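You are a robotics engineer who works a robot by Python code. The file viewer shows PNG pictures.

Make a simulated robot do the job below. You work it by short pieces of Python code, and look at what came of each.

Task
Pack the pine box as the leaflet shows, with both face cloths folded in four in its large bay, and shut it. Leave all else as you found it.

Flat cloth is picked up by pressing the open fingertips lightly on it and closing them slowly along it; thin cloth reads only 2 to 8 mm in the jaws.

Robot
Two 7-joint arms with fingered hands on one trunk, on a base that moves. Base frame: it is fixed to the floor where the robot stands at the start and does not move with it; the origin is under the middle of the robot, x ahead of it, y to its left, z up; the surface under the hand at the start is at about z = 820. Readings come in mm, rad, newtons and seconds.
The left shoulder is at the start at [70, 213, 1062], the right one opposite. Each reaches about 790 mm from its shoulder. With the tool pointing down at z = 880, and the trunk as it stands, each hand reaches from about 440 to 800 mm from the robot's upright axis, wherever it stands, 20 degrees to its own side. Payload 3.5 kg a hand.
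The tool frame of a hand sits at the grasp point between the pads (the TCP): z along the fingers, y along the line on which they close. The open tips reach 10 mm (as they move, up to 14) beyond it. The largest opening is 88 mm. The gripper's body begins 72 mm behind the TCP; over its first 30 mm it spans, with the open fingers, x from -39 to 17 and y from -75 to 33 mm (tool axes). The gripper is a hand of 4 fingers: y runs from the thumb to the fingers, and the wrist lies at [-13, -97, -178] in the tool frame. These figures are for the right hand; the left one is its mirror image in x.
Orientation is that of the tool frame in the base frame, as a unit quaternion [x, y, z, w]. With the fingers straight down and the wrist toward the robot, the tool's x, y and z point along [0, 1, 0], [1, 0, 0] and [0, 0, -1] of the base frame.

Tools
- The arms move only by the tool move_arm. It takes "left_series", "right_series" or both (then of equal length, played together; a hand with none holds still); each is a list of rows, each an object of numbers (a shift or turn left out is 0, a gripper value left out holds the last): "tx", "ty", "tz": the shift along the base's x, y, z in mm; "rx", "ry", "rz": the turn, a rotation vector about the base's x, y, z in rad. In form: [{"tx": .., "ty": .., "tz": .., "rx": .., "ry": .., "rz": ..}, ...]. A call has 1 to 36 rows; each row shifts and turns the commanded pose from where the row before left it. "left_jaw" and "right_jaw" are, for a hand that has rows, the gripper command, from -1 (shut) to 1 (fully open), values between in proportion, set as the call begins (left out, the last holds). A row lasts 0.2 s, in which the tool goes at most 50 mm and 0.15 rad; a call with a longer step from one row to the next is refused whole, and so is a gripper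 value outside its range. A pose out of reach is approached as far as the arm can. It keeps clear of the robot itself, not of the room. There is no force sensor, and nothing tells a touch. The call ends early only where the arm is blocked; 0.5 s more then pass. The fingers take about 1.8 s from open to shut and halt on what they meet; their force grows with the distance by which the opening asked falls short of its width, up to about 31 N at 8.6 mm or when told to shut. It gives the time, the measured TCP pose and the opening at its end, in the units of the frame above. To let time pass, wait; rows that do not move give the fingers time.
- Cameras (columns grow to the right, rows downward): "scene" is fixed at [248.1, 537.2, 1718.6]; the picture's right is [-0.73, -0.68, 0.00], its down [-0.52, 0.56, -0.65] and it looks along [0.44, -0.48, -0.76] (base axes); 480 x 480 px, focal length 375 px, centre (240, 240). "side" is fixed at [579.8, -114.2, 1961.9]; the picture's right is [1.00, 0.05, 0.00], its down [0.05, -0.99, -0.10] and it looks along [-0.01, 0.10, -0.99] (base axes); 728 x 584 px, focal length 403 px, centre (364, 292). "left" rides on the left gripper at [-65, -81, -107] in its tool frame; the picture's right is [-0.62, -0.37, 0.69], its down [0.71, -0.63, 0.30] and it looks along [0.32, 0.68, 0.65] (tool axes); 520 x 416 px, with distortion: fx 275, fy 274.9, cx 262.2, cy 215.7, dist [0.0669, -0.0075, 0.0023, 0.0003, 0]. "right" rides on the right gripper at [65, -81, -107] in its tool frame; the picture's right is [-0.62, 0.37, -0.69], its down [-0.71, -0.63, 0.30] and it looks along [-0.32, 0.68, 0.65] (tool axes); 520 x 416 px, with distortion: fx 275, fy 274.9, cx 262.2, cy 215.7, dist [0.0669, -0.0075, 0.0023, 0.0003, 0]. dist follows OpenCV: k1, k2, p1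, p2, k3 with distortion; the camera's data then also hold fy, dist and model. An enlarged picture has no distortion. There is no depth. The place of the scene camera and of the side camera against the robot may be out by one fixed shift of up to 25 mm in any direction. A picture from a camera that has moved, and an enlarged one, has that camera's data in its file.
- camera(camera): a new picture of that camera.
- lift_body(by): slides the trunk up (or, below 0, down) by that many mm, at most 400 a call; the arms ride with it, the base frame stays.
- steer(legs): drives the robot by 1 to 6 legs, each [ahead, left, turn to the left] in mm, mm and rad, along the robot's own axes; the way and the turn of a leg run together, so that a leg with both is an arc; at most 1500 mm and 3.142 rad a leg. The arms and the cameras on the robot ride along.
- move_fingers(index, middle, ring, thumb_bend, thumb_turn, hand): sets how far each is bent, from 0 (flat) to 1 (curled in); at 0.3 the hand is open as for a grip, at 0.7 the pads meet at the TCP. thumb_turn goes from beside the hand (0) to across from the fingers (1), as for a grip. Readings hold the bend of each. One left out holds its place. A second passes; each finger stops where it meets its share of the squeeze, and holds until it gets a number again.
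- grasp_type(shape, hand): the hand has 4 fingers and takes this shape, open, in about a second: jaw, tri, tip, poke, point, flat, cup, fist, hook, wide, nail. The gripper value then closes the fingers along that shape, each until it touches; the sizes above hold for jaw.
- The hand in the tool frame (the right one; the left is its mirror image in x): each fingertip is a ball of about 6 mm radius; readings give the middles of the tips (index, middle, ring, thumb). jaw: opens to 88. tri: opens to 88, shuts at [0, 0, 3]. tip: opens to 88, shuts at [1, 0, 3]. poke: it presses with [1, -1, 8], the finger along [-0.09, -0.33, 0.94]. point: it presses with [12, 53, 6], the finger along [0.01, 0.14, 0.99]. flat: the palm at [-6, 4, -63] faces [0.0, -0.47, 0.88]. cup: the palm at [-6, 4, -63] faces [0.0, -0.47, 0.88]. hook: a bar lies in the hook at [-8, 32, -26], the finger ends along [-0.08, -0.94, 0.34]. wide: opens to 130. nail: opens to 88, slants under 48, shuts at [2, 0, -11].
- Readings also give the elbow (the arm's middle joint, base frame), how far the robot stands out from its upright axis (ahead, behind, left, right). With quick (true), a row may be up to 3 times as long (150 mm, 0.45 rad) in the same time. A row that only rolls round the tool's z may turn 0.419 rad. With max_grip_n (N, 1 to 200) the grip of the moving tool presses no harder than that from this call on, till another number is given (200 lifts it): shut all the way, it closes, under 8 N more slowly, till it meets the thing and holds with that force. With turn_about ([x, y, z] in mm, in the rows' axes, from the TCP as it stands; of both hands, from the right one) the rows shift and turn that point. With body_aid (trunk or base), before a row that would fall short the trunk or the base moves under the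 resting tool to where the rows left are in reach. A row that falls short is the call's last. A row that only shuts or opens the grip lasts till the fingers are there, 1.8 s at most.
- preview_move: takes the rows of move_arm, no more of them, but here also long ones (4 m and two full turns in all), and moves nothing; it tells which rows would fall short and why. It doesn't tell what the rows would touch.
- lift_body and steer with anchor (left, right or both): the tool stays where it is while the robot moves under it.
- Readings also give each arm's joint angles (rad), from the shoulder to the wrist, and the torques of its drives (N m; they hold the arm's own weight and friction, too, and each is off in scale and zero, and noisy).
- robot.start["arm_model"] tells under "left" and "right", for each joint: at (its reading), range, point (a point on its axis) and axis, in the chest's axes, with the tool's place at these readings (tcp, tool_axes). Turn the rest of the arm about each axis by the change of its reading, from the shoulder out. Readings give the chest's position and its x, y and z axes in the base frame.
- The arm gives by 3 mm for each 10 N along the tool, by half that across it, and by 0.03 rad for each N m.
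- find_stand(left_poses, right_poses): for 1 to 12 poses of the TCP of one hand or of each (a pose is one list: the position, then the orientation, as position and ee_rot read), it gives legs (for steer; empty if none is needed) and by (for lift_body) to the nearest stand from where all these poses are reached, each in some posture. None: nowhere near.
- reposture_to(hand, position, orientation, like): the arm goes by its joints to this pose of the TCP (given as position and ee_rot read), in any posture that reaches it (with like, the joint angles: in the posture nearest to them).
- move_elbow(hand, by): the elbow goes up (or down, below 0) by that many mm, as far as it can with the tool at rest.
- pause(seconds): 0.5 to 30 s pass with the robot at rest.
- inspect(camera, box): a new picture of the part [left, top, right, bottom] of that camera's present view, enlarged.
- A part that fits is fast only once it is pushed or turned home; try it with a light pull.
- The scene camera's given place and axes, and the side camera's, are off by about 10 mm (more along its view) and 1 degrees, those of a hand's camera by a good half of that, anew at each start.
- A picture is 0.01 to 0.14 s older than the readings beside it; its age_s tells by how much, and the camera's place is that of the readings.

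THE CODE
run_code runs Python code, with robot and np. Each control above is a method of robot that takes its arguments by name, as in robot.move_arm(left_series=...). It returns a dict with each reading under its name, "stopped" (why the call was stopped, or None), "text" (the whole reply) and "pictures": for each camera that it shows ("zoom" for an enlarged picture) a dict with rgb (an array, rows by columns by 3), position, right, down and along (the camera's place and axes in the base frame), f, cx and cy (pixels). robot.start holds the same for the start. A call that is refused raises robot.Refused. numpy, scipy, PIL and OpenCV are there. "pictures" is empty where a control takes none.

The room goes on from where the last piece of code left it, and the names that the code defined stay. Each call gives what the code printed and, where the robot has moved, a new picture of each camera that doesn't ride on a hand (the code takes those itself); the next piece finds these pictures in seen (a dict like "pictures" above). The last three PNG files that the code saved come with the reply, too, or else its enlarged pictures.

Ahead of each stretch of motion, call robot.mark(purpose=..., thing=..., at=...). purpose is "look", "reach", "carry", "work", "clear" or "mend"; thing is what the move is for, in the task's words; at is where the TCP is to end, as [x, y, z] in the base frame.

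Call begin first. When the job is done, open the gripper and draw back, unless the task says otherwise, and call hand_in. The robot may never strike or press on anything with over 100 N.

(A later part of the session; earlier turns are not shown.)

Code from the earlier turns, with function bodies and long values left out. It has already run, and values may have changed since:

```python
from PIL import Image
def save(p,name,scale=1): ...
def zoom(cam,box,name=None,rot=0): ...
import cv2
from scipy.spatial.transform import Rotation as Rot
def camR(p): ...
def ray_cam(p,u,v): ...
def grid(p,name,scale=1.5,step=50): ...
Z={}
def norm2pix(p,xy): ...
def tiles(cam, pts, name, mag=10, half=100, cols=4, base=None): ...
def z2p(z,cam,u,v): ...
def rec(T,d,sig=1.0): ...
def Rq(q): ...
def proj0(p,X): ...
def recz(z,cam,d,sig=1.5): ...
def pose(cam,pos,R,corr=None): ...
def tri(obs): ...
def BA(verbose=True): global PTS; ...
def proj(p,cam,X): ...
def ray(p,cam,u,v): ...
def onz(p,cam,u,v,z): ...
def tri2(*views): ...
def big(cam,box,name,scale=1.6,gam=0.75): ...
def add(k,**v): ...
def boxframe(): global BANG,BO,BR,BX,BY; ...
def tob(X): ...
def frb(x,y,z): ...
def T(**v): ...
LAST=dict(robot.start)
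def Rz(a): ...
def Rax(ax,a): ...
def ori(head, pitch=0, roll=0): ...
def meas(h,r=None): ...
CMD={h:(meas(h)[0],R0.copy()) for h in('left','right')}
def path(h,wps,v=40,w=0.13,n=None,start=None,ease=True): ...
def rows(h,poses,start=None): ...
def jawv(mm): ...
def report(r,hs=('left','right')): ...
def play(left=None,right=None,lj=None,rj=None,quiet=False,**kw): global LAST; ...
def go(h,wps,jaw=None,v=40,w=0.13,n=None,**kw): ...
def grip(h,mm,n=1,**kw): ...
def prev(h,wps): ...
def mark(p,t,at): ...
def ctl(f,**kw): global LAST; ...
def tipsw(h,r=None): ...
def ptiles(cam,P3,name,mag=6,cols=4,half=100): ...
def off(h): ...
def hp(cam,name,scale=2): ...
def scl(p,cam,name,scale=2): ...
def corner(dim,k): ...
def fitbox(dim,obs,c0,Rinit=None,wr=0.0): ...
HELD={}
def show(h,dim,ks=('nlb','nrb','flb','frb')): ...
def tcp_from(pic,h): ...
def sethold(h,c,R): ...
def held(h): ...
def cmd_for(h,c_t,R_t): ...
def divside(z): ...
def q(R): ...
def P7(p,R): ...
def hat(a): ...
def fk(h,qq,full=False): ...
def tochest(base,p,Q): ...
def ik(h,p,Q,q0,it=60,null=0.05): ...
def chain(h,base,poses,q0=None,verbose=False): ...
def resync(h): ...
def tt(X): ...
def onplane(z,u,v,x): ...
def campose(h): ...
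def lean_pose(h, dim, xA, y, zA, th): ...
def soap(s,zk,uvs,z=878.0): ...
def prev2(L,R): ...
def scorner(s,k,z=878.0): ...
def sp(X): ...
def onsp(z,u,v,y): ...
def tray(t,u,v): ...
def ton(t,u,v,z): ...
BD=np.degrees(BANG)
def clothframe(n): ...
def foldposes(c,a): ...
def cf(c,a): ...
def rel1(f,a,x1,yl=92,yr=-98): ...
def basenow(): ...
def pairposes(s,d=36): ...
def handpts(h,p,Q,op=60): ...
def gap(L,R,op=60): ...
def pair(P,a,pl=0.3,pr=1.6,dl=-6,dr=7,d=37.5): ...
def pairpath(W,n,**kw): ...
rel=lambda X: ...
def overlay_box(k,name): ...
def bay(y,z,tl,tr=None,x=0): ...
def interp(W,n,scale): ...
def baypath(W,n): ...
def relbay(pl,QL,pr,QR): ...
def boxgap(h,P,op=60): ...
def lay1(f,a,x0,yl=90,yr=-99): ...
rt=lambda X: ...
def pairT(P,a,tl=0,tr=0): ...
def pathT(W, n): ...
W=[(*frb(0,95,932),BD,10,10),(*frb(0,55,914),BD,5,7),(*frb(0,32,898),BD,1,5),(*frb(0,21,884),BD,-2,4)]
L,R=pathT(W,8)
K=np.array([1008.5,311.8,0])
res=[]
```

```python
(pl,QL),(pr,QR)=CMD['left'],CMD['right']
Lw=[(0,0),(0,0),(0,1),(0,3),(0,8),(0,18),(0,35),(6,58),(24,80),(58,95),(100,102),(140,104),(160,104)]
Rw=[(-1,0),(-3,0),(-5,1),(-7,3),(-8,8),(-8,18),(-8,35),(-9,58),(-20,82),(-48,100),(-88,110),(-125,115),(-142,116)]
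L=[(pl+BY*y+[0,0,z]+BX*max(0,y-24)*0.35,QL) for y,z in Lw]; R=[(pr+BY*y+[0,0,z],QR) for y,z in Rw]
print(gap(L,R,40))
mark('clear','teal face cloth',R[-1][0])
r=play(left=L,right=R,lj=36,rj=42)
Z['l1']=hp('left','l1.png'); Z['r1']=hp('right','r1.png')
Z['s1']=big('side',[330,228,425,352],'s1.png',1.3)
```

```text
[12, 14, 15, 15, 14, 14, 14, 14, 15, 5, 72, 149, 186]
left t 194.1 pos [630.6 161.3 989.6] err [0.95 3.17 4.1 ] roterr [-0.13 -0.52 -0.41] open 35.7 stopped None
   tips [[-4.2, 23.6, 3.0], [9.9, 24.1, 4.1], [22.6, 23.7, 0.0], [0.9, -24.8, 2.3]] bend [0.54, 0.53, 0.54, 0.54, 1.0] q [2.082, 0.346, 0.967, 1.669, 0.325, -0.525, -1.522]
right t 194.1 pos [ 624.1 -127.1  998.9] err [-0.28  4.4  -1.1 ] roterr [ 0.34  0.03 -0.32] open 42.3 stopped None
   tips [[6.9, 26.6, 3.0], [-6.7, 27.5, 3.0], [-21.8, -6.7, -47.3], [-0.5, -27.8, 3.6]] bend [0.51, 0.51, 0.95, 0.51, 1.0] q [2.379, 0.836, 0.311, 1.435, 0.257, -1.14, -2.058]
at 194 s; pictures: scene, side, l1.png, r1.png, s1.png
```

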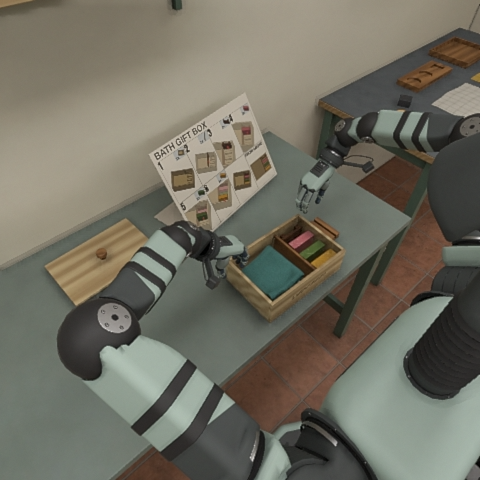

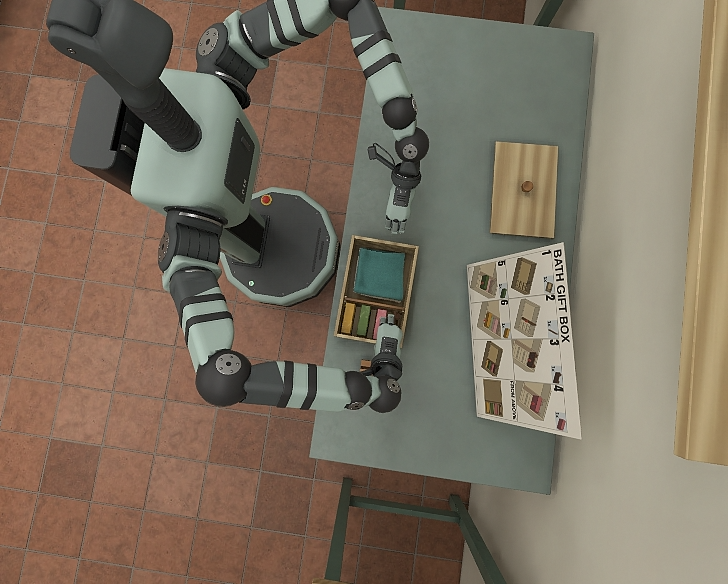

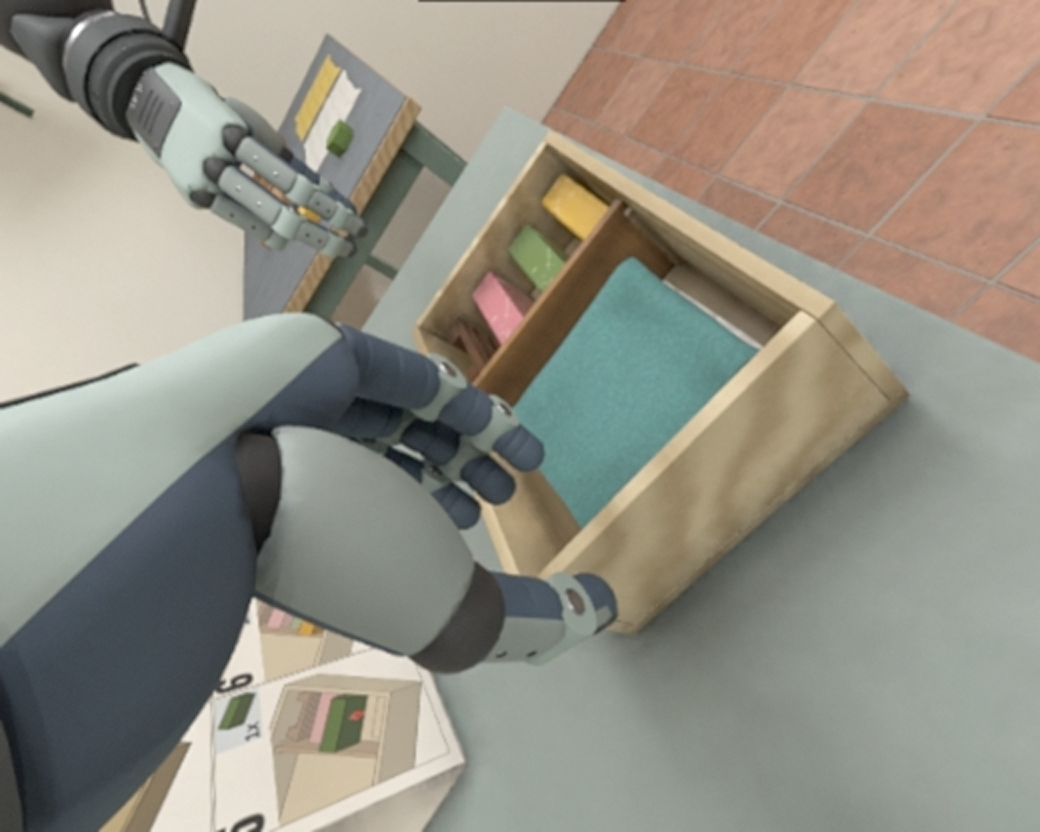

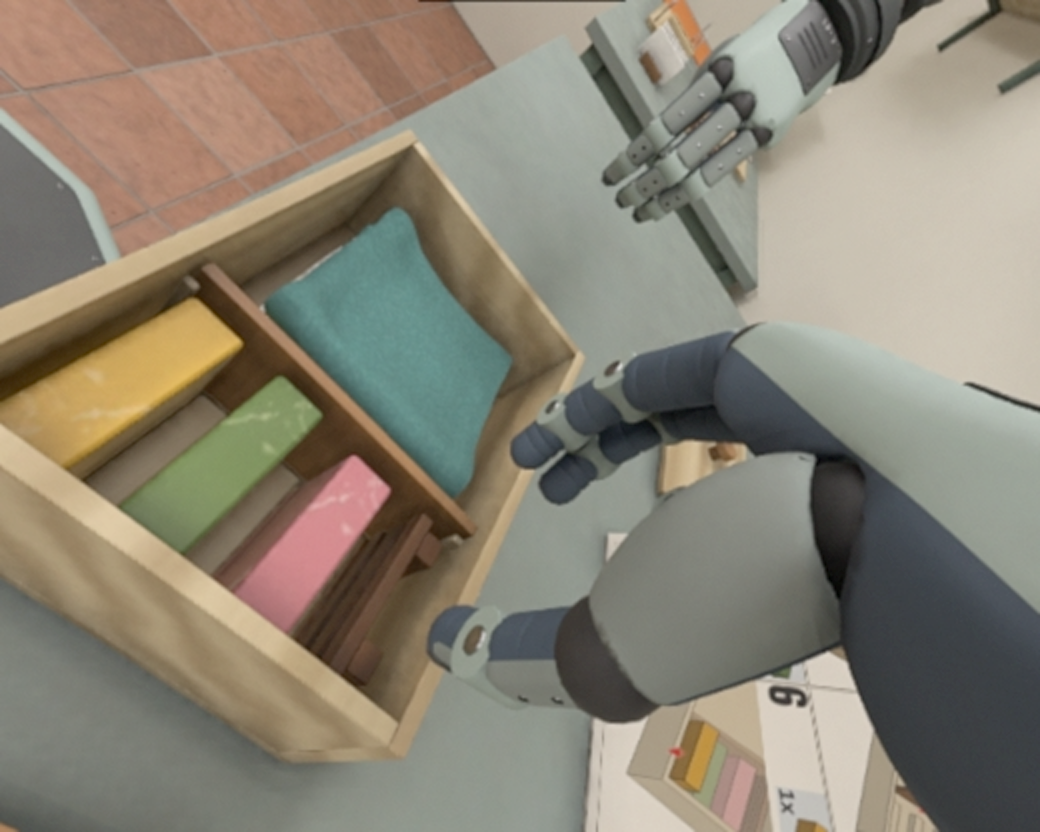

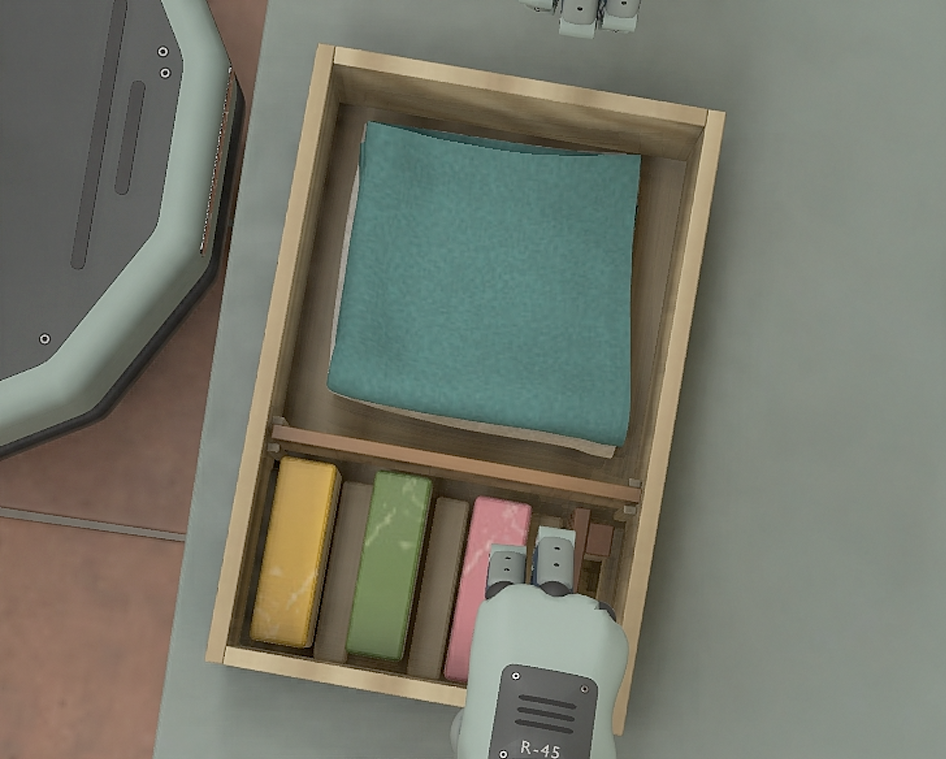

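```python
for nm,o in dict(nl=dict(r1=(398,209),s1=(368,123)),nr=dict(r1=(268,300),s1=(331,386),l1=(632,259)),fl=dict(r1=(512,360),s1=(641,156)),fr=dict(r1=(456,497),s1=(622,445)),
   yel_nl=dict(r1=(194,297),s1=(281,457)),yel_fl=dict(r1=(244,343),s1=(337,463)),gr_nl=dict(r1=(282,376),s1=(376,471)),gr_fl=dict(r1=(323,414),s1=(433,477)),pk_nl=dict(r1=(355,454),s1=(477,496)),
   dish=dict(r1=(424,513),s1=(577,508)),div_n=dict(r1=(212,263),s1=(275,425)),div_f=dict(r1=(476,527),s1=(641,487)),rim_fl=dict(r1=(585,355),s1=(725,112)),rim_nl=dict(r1=(411,130),s1=(318,43))).items():
    X,e=T(**o); print(nm,tob(X).round(1),round(e,1))
Pl={k:PTS[k] for k in ('lid_nl','lid_fl','lid_fr','lid_nr')}; Pl['knob']=np.array([1008.5,311.8,857.5])
TS=ptiles('side',Pl,'ts.png',mag=6,cols=5,half=100)
TC=ptiles('scene',Pl,'tc.png',mag=6,cols=5,half=100)
Z['r2']=big('right',[320,200,400,264],'r2.png',1.5)
```

```text
nl [-62.5 110.2 881.2] 1.0
nr [-58.8  -8.7 876.2] 2.2
fl [ 59.  118.8 868.6] 0.2
fr [ 71.6 -11.6 874.9] 0.2
yel_nl [-74.5 -43.5 886.4] 0.3
yel_fl [-50.6 -41.8 884.8] 0.3
gr_nl [-32.3 -42.5 887.2] 0.5
gr_fl [ -8.5 -40.5 884.9] 0.7
pk_nl [ 12.4 -45.6 887.1] 0.1
dish [ 55.8 -43.1 887.4] 0.5
div_n [-79.7 -30.8 893.2] 0.3
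div_f [ 81.8 -29.7 891.3] 0.0
rim_fl [ 89.  136.1 907.7] 0.9
rim_nl [-89.3 136.3 906.4] 0.4
at 194 s; pictures: ts.png, tc.png, r2.png
```

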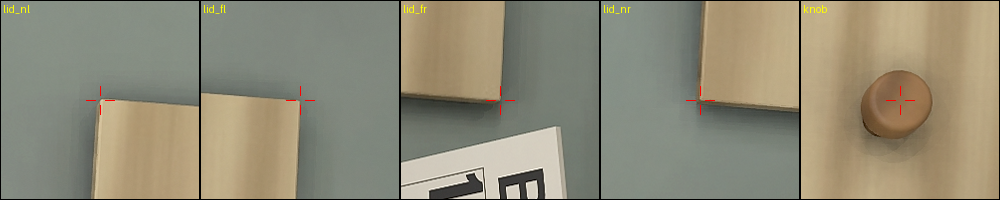

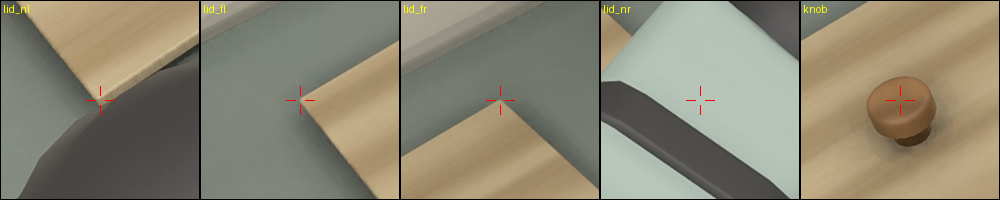

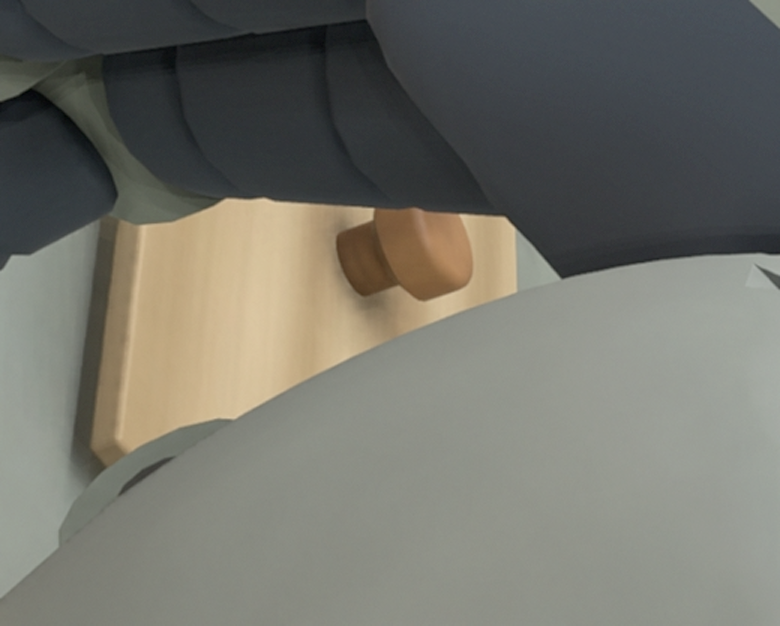

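```python
mark('reach','lid',[1008.5,311.8,850])
before={h:(CMD[h][0].copy(),CMD[h][1].copy()) for h in ('left','right')}; b0=basenow()
x,y,hd=LAST['robot x, y, heading']; th=np.radians(-27)-hd
d=Rz(-np.degrees(hd+th/2))@[245-x,220-y,0]*( (th/2)/np.sin(th/2) ); print(d,th)
r=ctl('steer',legs=[[float(d[0]),float(d[1]),float(th)]]); print(r['stopped'],r['robot x, y, heading'],r['chest position'])
b1=basenow(); dR=Rz(b1[2]-b0[2])
for h in ('left','right'):
    pp=np.r_[b1[:2],0]+dR@(before[h][0]-np.r_[b0[:2],0]); print(h,pp,meas(h)[0],np.degrees(Rot.from_matrix(meas(h)[1]@(dR@before[h][1]).T).as_rotvec()))
```

```text
[88.35  9.83  0.  ] -0.384238898038469
None [247.8, 215.2, -0.473] [250.1, 214.5, 1159.9]
left [655.98 -33.44 985.5 ] [653.5 -27.5 987. ] [ 0.05 -0.44 -0.49]
right [ 542.06 -299.77 1000.  ] [ 538.  -292.5  997.4] [ 0.24 -0.05 -0.53]
at 196 s; pictures: scene, side
```

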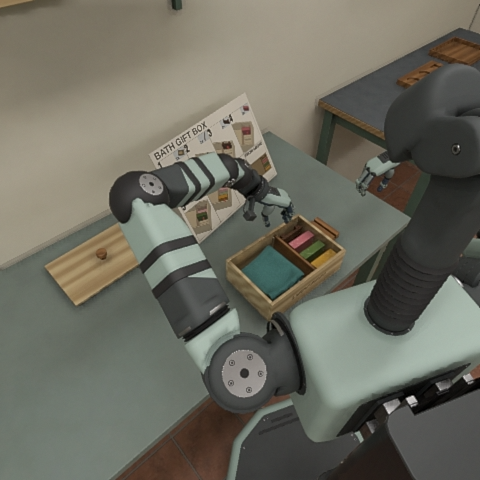

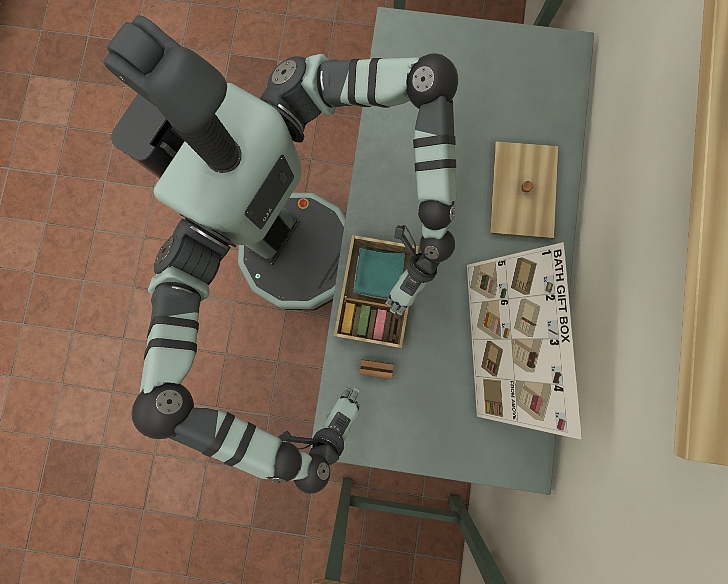

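```python
resync('left'); resync('right')
HP=-38; QK=ori(HP,0.5)
def knobpose(z,Kx=K,Q=QK): return np.r_[(Kx-Q@[1.3,-0.5,0])[:2],z]
Lp=path('left',[(np.array([760,190,978.]),ori(-80)),(np.array([950,305,930.]),ori(HP-6)),(knobpose(884),QK)],v=42,w=0.14)
print(len(Lp),boxgap('left',Lp)); prev('left',Lp)
mark('reach','lid',knobpose(850))
r=play(left=Lp,lj=56,max_grip_n=200)
Z['l1']=hp('left','l1.png')
Z['s1']=big('side',[480,130,580,245],'s1.png',1.3)
Z['c1']=big('scene',[35,200,175,320],'c1.png',1.6)
```

```text
14 [68, 67, 66, 66, 66, 75, 103, 141, 184, 227, 246, 259, 266, 271]
every row is in reach
left fingertips at the last pose, as now bent (base frame): [[1024.0, 292.0, 882.0], [1033.0, 304.0, 881.0], [1041.0, 314.0, 885.0], [988.0, 327.0, 882.0]]
left t 200.0 pos [1007.7  312.6  883.4] err [-0.39  2.13 -0.6 ] roterr [ 0.2  -0.43 -0.3 ] open 55.8 stopped None
   tips [[-4.8, 34.2, 3.0], [9.9, 32.6, 4.6], [22.8, 34.3, -0.1], [0.1, -34.8, 2.7]] bend [0.45, 0.45, 0.45, 0.44, 0.99] q [1.848, 0.841, 0.665, 1.044, 0.323, -0.34, -1.208]
at 200 s; pictures: scene, side, l1.png, s1.png, c1.png
```

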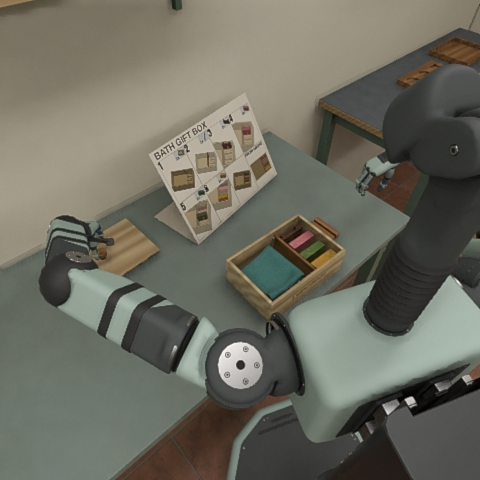

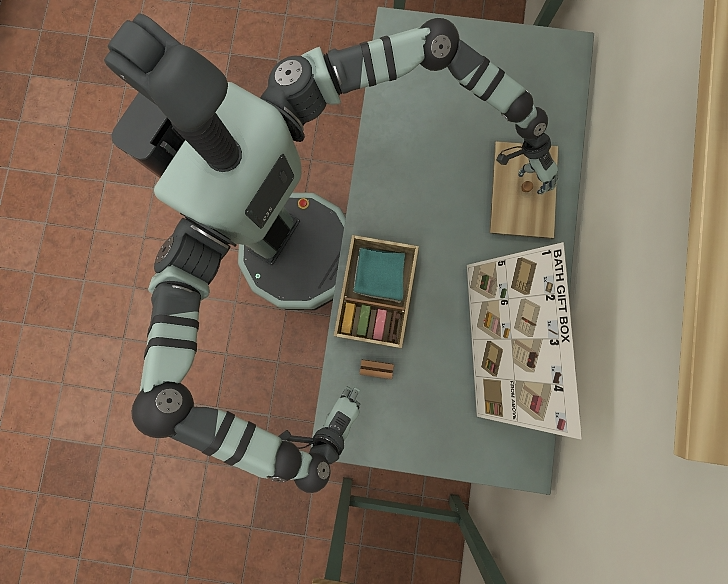

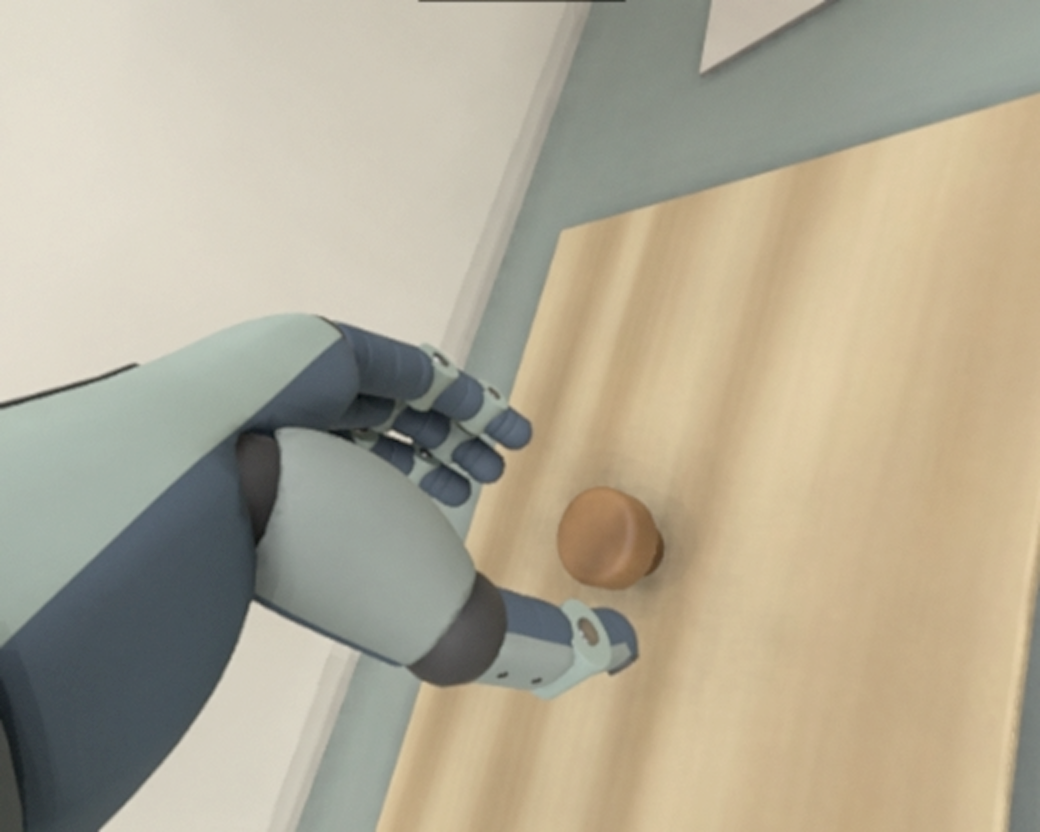

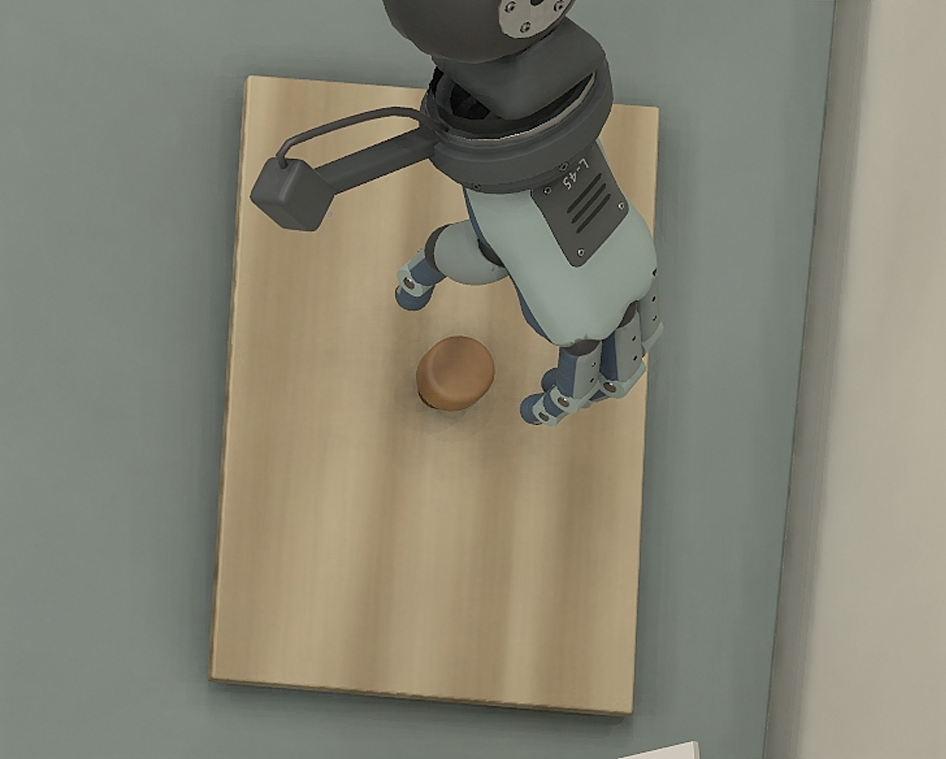

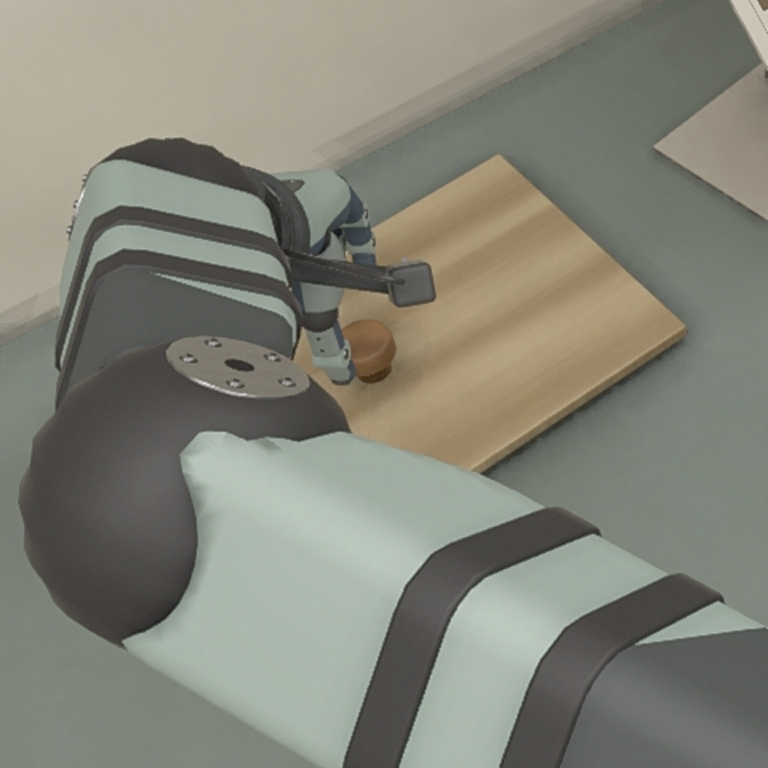

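```python
Kt,e=T(s1=(463,368),c1=(367,339)); print('knob top (fixed cams)',Kt,e)
Kt2,e=T(s1=(463,368),l1=(596,534)); print('knob top (side+hand)',Kt2,e)
print('hand cam on 857.5',onz(Z['l1'],'left',596,534,857.5),'lid fr',onz(Z['l1'],'left',561,230,831),PTS['lid_fr'])
th,e=T(s1=(410,296),c1=(341,372)); print('thumb tip',th,e,tipsw('left')[3])
print('index',onz(Z['s1'],'side',534,409,tipsw('left')[0][2]),tipsw('left')[0])
for nm,o in dict(fr=dict(s1=(633,712),c1=(499,154.5)),nr=dict(s1=(211,679),c1=(686,327))).items(): print(nm,T(**o))
def drawknob(k,c,name):
    z=Z[k]; im=z['rgb'].copy()
    for rr,zz in ((14,855),(14,845.5),(8,831)):
        for a in np.linspace(0,2*np.pi,40):
            u,v=proj(z,z['cam'],[c[0]+rr*np.cos(a),c[1]+rr*np.sin(a),zz]); im[int(round(v)),int(round(u))]=(0,255,255)
    u,v=proj(z,z['cam'],[c[0],c[1],848]); u=int(u);v=int(v); return cv2.resize(im[v-80:v+80,u-80:u+80],None,fx=2.5,fy=2.5,interpolation=cv2.INTER_CUBIC)
Image.fromarray(np.hstack([drawknob(k,K,'') for k in ('l1','s1','c1')])).save('k.png')
```

```text
knob top (fixed cams) [1008.57  310.69  858.78] 1.3648713611511178
knob top (side+hand) [1009.29  311.18  858.05] 0.9585154952275342
hand cam on 857.5 [1008.79  310.57  857.5 ] lid fr [1097.07  172.22  831.  ] [1095.02  173.73  831.21]
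thumb tip [980.99 335.24 876.88] 0.9120762515502893 [980.5  334.24 880.27]
index [1031.05  287.04  880.79] [1031.6   287.63  880.79]
fr (array([1095.6 ,  173.69,  831.06]), np.float64(0.31232605011010145))
nr (array([915.75, 178.72, 830.42]), np.float64(0.39948699562622186))
at 200 s; pictures: k.png
```

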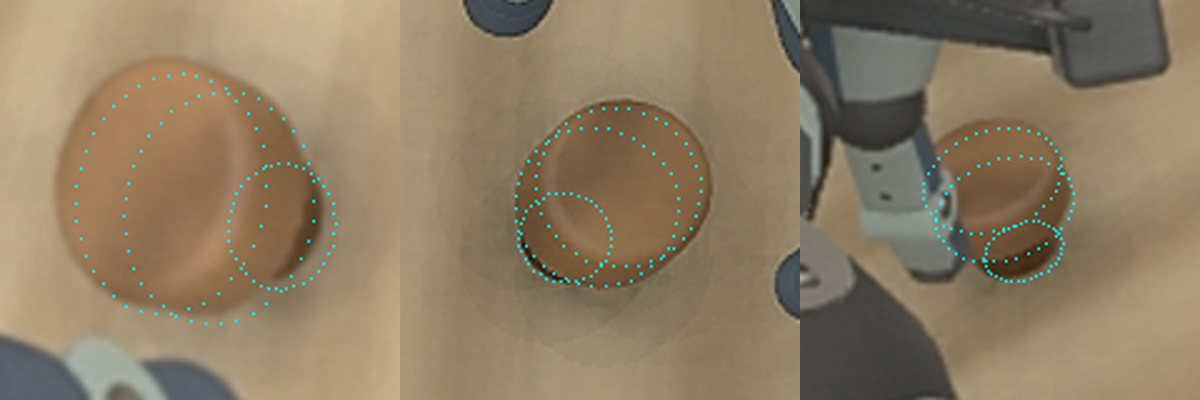

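```python
K2=np.array([1008.9,310.0,0])
mark('reach','lid',knobpose(852.5,K2))
r=go('left',[(knobpose(870,K2),QK),(knobpose(852.5,K2),QK)],v=14)
Z['l1']=hp('left','l1.png')
Z['s1']=big('side',[505,160,565,210],'s1.png',1.3)
print(np.round(tipsw('left'),1))
```

```text
left t 201.1 pos [1008.7  308.8  851.3] err [ 0.21  0.13 -1.2 ] roterr [ 0.2  -0.43 -0.3 ] open 55.8 stopped None
   tips [[-4.8, 34.2, 3.0], [9.9, 32.6, 4.6], [22.8, 34.3, -0.1], [0.1, -34.8, 2.7]] bend [0.45, 0.45, 0.45, 0.44, 0.99] q [1.747, 0.813, 0.679, 0.984, 0.253, -0.333, -1.189]
[[1032.6  283.8  848.7]
 [1040.5  296.4  847.2]
 [1049.7  305.4  852. ]
 [ 981.5  330.4  848.2]]
at 201 s; pictures: scene, side, l1.png, s1.png
```

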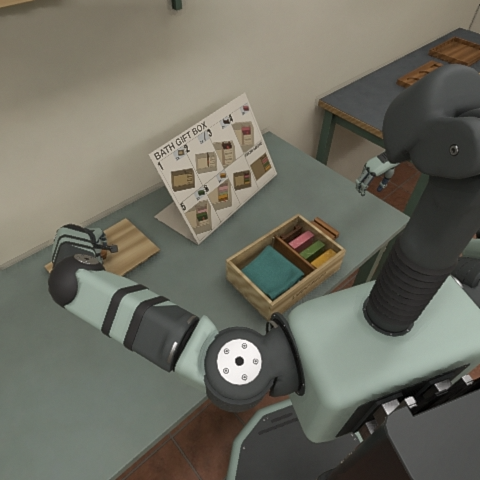

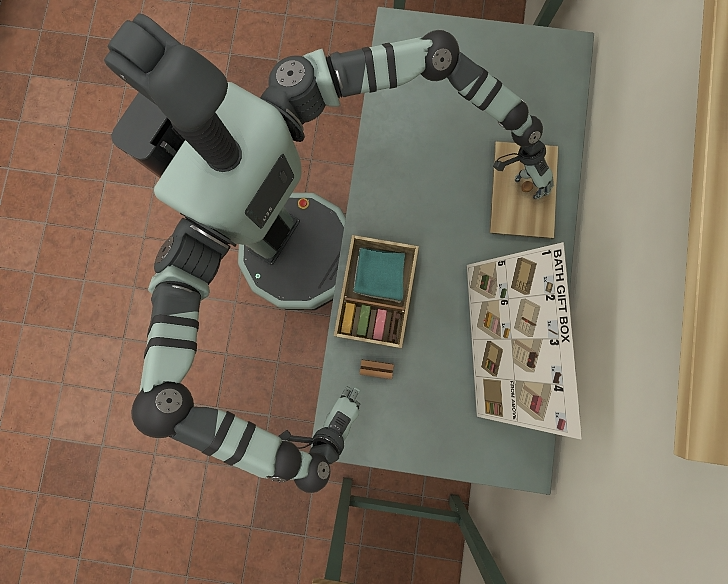

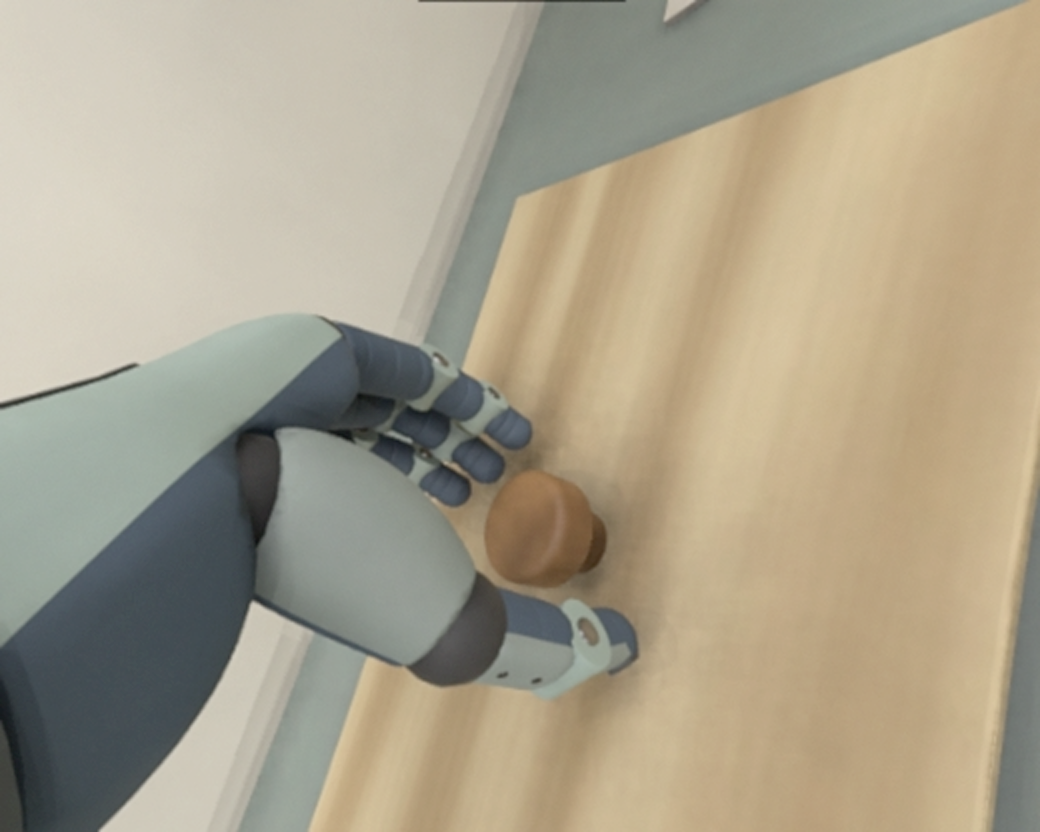

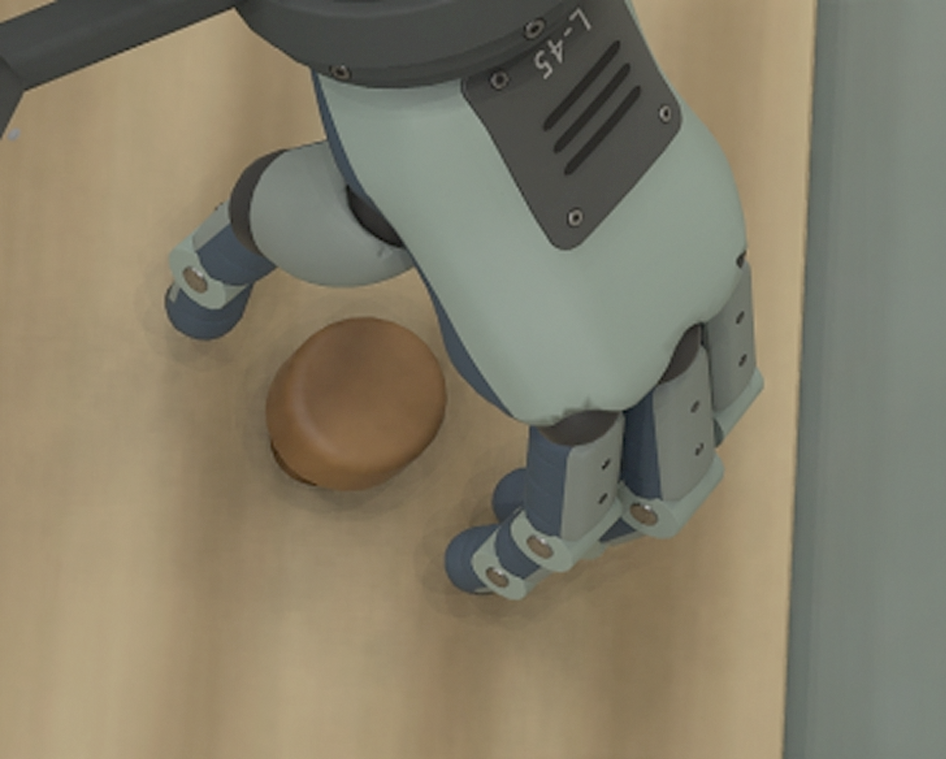

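```python
mark('reach','lid',CMD['left'][0])
r=ctl('move_fingers',hand='left',index=0.607,middle=0.607,thumb_bend=0.603); print(r['left_fingertips'],r['left_bend'],r['left_opening'],r['left_joint torques'])
Z['l1']=hp('left','l1.png')
Z['s1']=big('side',[505,160,565,210],'s1.png',1.3)
```

```text
[[-4.9, 18.4, 3.9], [9.2, 17.4, 3.8], [22.8, 34.3, -0.1], [-2.1, -18.5, 1.8]] [0.59, 0.6, 0.45, 0.59, 1.0] 21.6 [14.87, -2.18, 5.27, -3.62, -0.96, 0.42, 0.01]
at 202 s; pictures: scene, side, l1.png, s1.png
```

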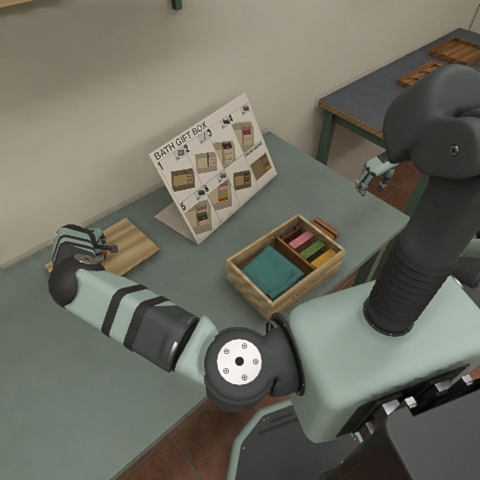

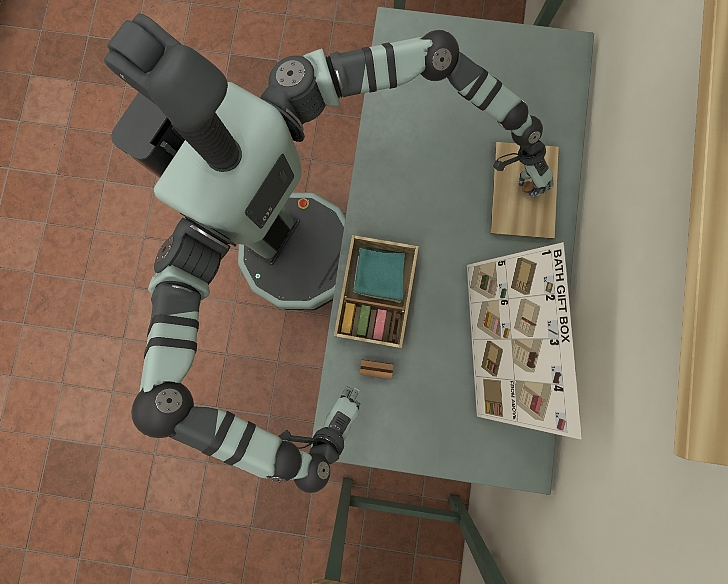

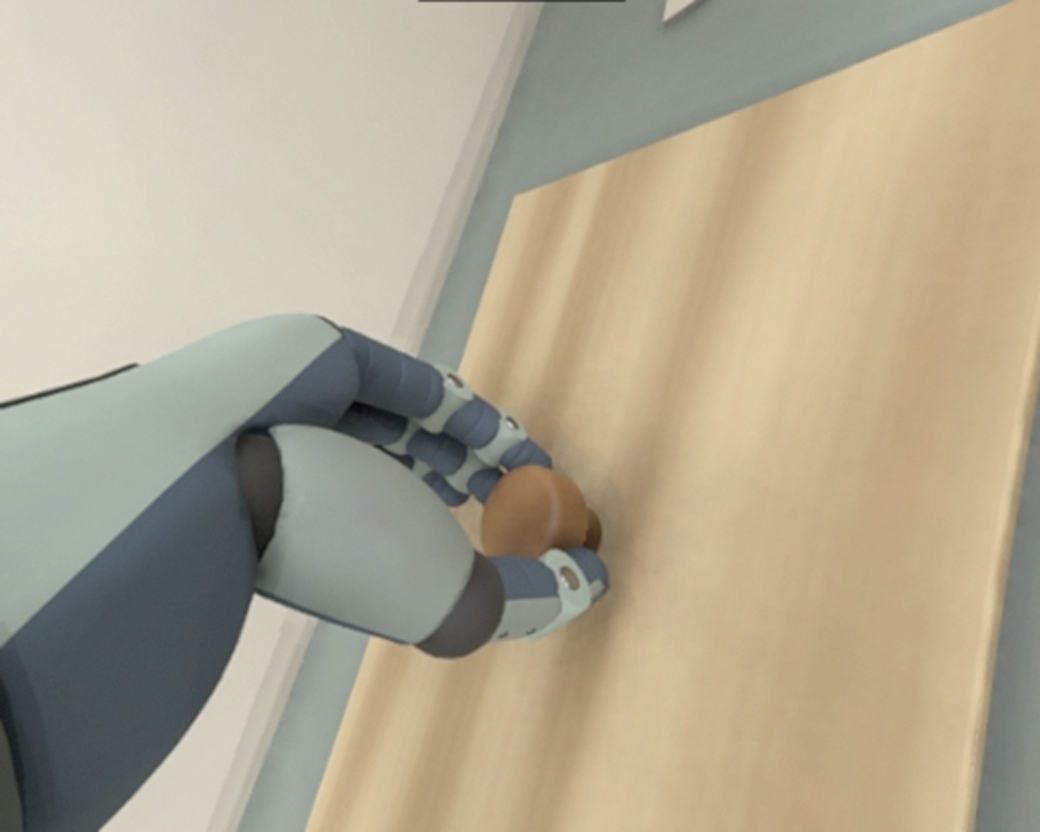

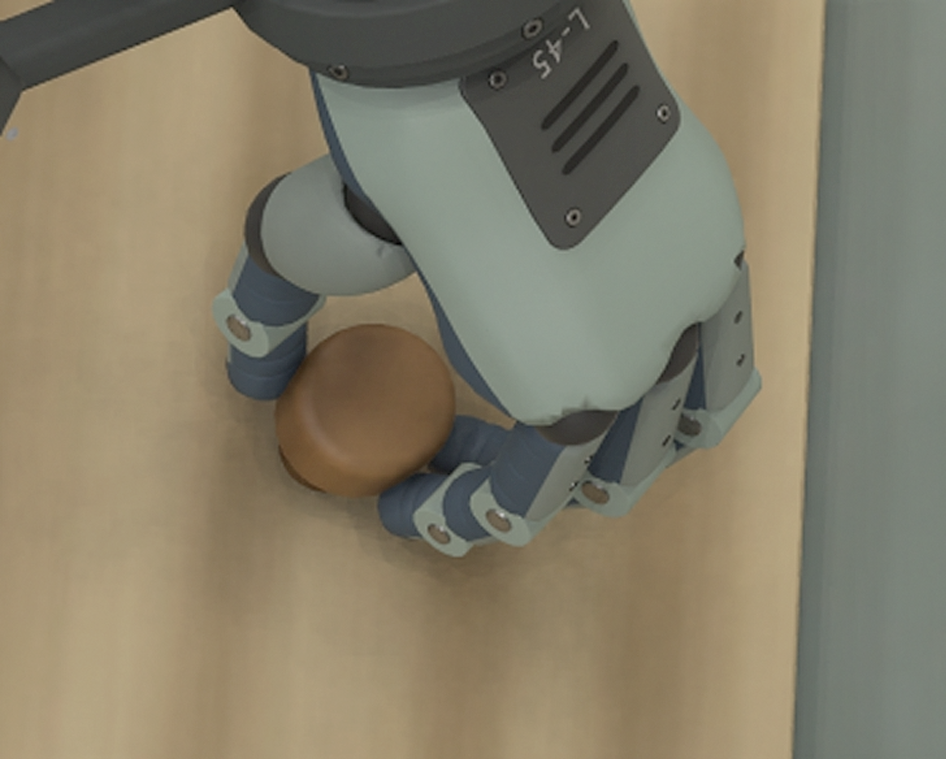

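```python
r=ctl('move_fingers',hand='left',index=0.617,middle=0.62,thumb_bend=0.613); print(r['left_fingertips'],r['left_bend'],r['left_opening'])
p0,Q0=CMD['left']
mark('carry','lid',p0+[0,0,16])
r=play(left=[(p0+[0,0,d],Q0) for d in (3,8,13,16)]); print(r['left_joint torques'])
Z['l1']=hp('left','l1.png')
Z['s1']=big('side',[480,130,580,245],'s1.png',1.3)
Z['c1']=big('scene',[35,200,175,320],'c1.png',1.6)
```

```text
[[-4.9, 17.9, 2.8], [9.2, 17.4, 3.8], [22.8, 34.3, -0.1], [-0.1, -19.3, 2.0]] [0.59, 0.59, 0.45, 0.57, 1.0] 22.1
left t 205.3 pos [1009.6  309.1  869.3] err [1.11 0.43 0.8 ] roterr [ 0.2  -0.43 -0.3 ] open 21.6 stopped None
   tips [[-4.8, 17.2, 4.8], [9.1, 16.5, 3.8], [22.8, 34.3, -0.1], [0.6, -19.2, 1.4]] bend [0.59, 0.6, 0.45, 0.59, 1.0] q [1.805, 0.822, 0.663, 1.016, 0.284, -0.339, -1.19]
[16.0, -2.27, 5.93, -3.8, -1.12, 0.29, 0.02]
at 205 s; pictures: scene, side, l1.png, s1.png, c1.png
```

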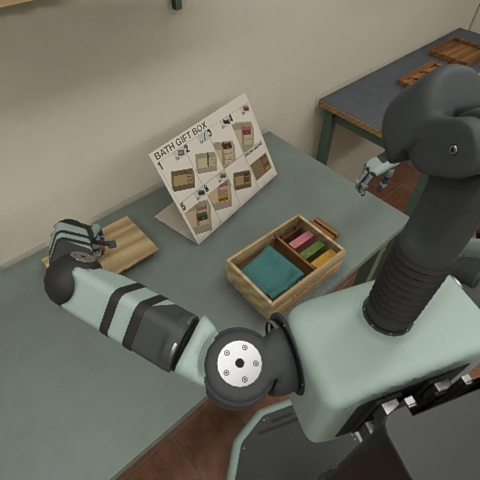

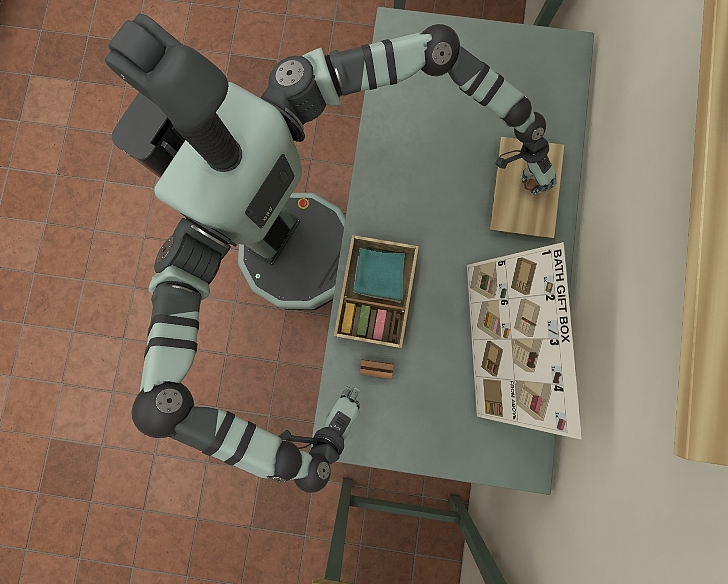

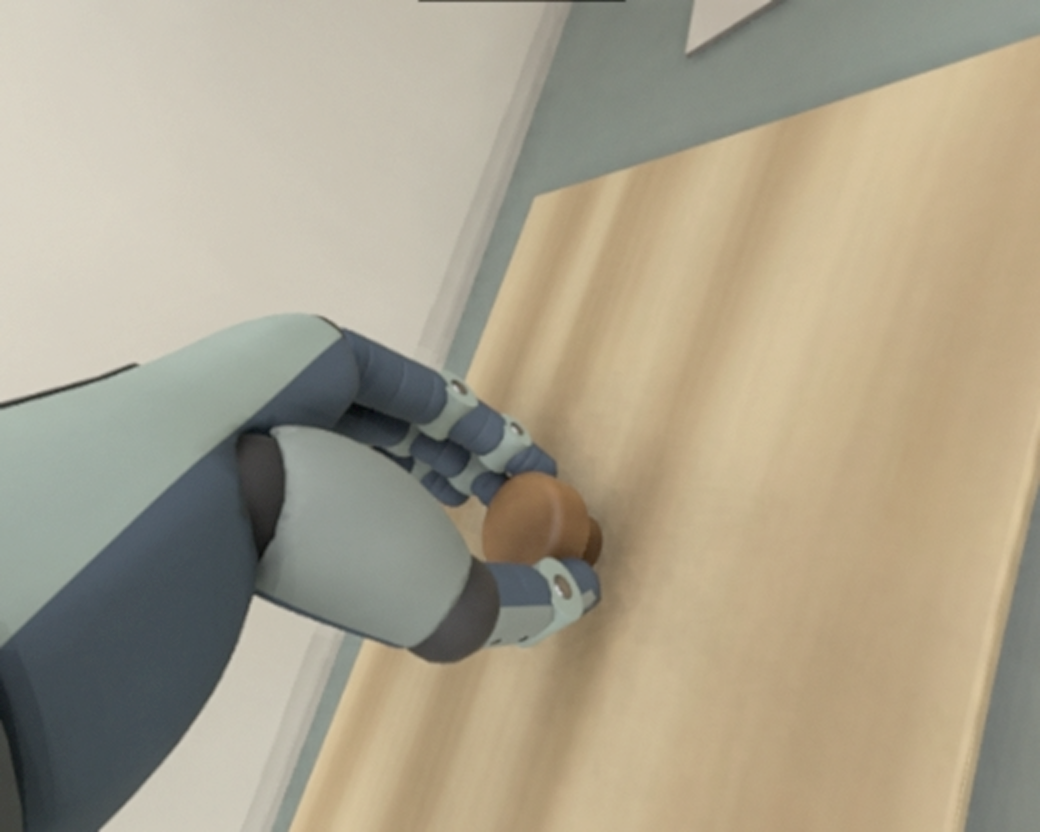

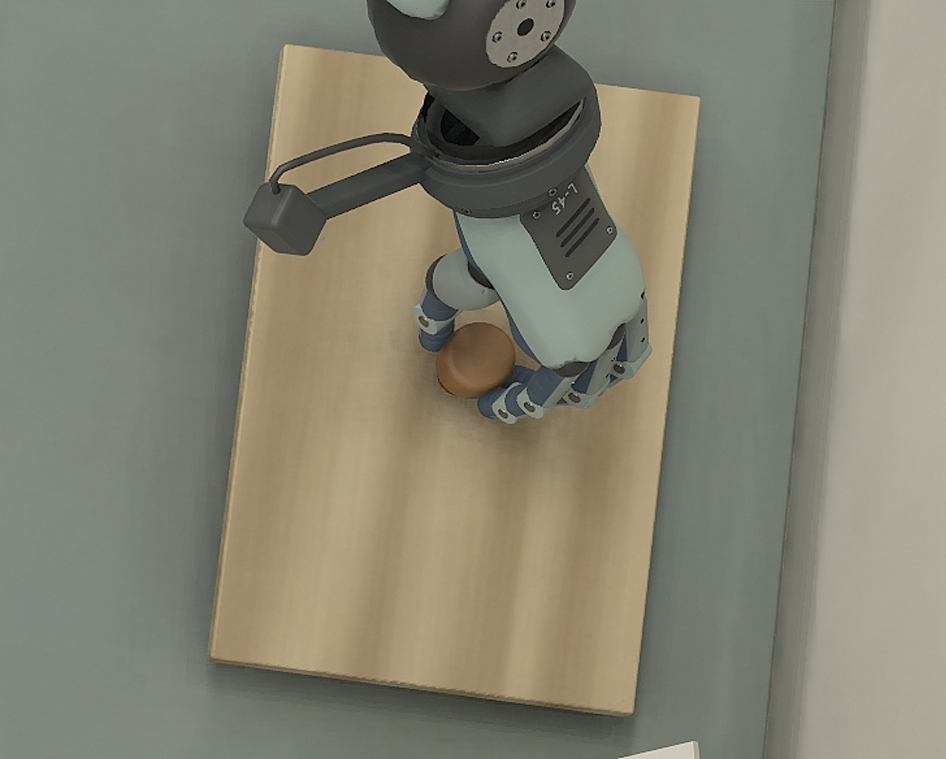

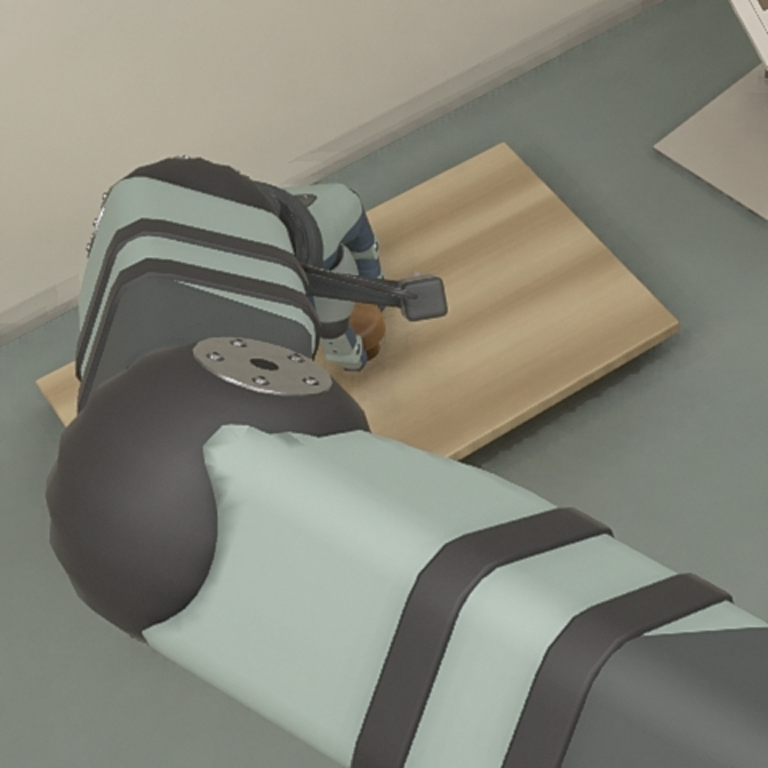

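```python
DL=(179.6,271.6,0.0)
obs={'s1':dict(nlt=(286,44.5),flt=(700,97.5),frt=(635,712),nrt=(210,658)),'c1':dict(frt=(503,141.5),nrt=(679,323),flt=(36,381)),'l1':dict(frt=(534.5,196))}
c,R=fitbox(DL,obs,np.array([1009,312,847.]))
print([ (c+R@corner(DL,k)).round(1).tolist() for k in ('nlt','flt','frt','nrt')])
sethold('left',c,R); print(HELD['left'][0])
Z['s2']=big('side',[486,222,526,246],'s2.png',1.3)
Z['c2']=big('scene',[128,232,168,272],'c2.png',1.6)
```

```text
centre [1012.12  313.02  846.64] box [371.35 371.44 846.64] rot(box axes,deg) [ 1.63 -0.06  2.05] res [0.58 0.36 0.46 0.77 0.17 0.15 0.07 0.38]
[[933.3, 455.4, 850.3], [1112.3, 441.3, 850.6], [1091.0, 170.6, 842.9], [911.9, 184.8, 842.6]]
[ 5.66 -0.01 21.86]
at 205 s; pictures: s2.png, c2.png
```

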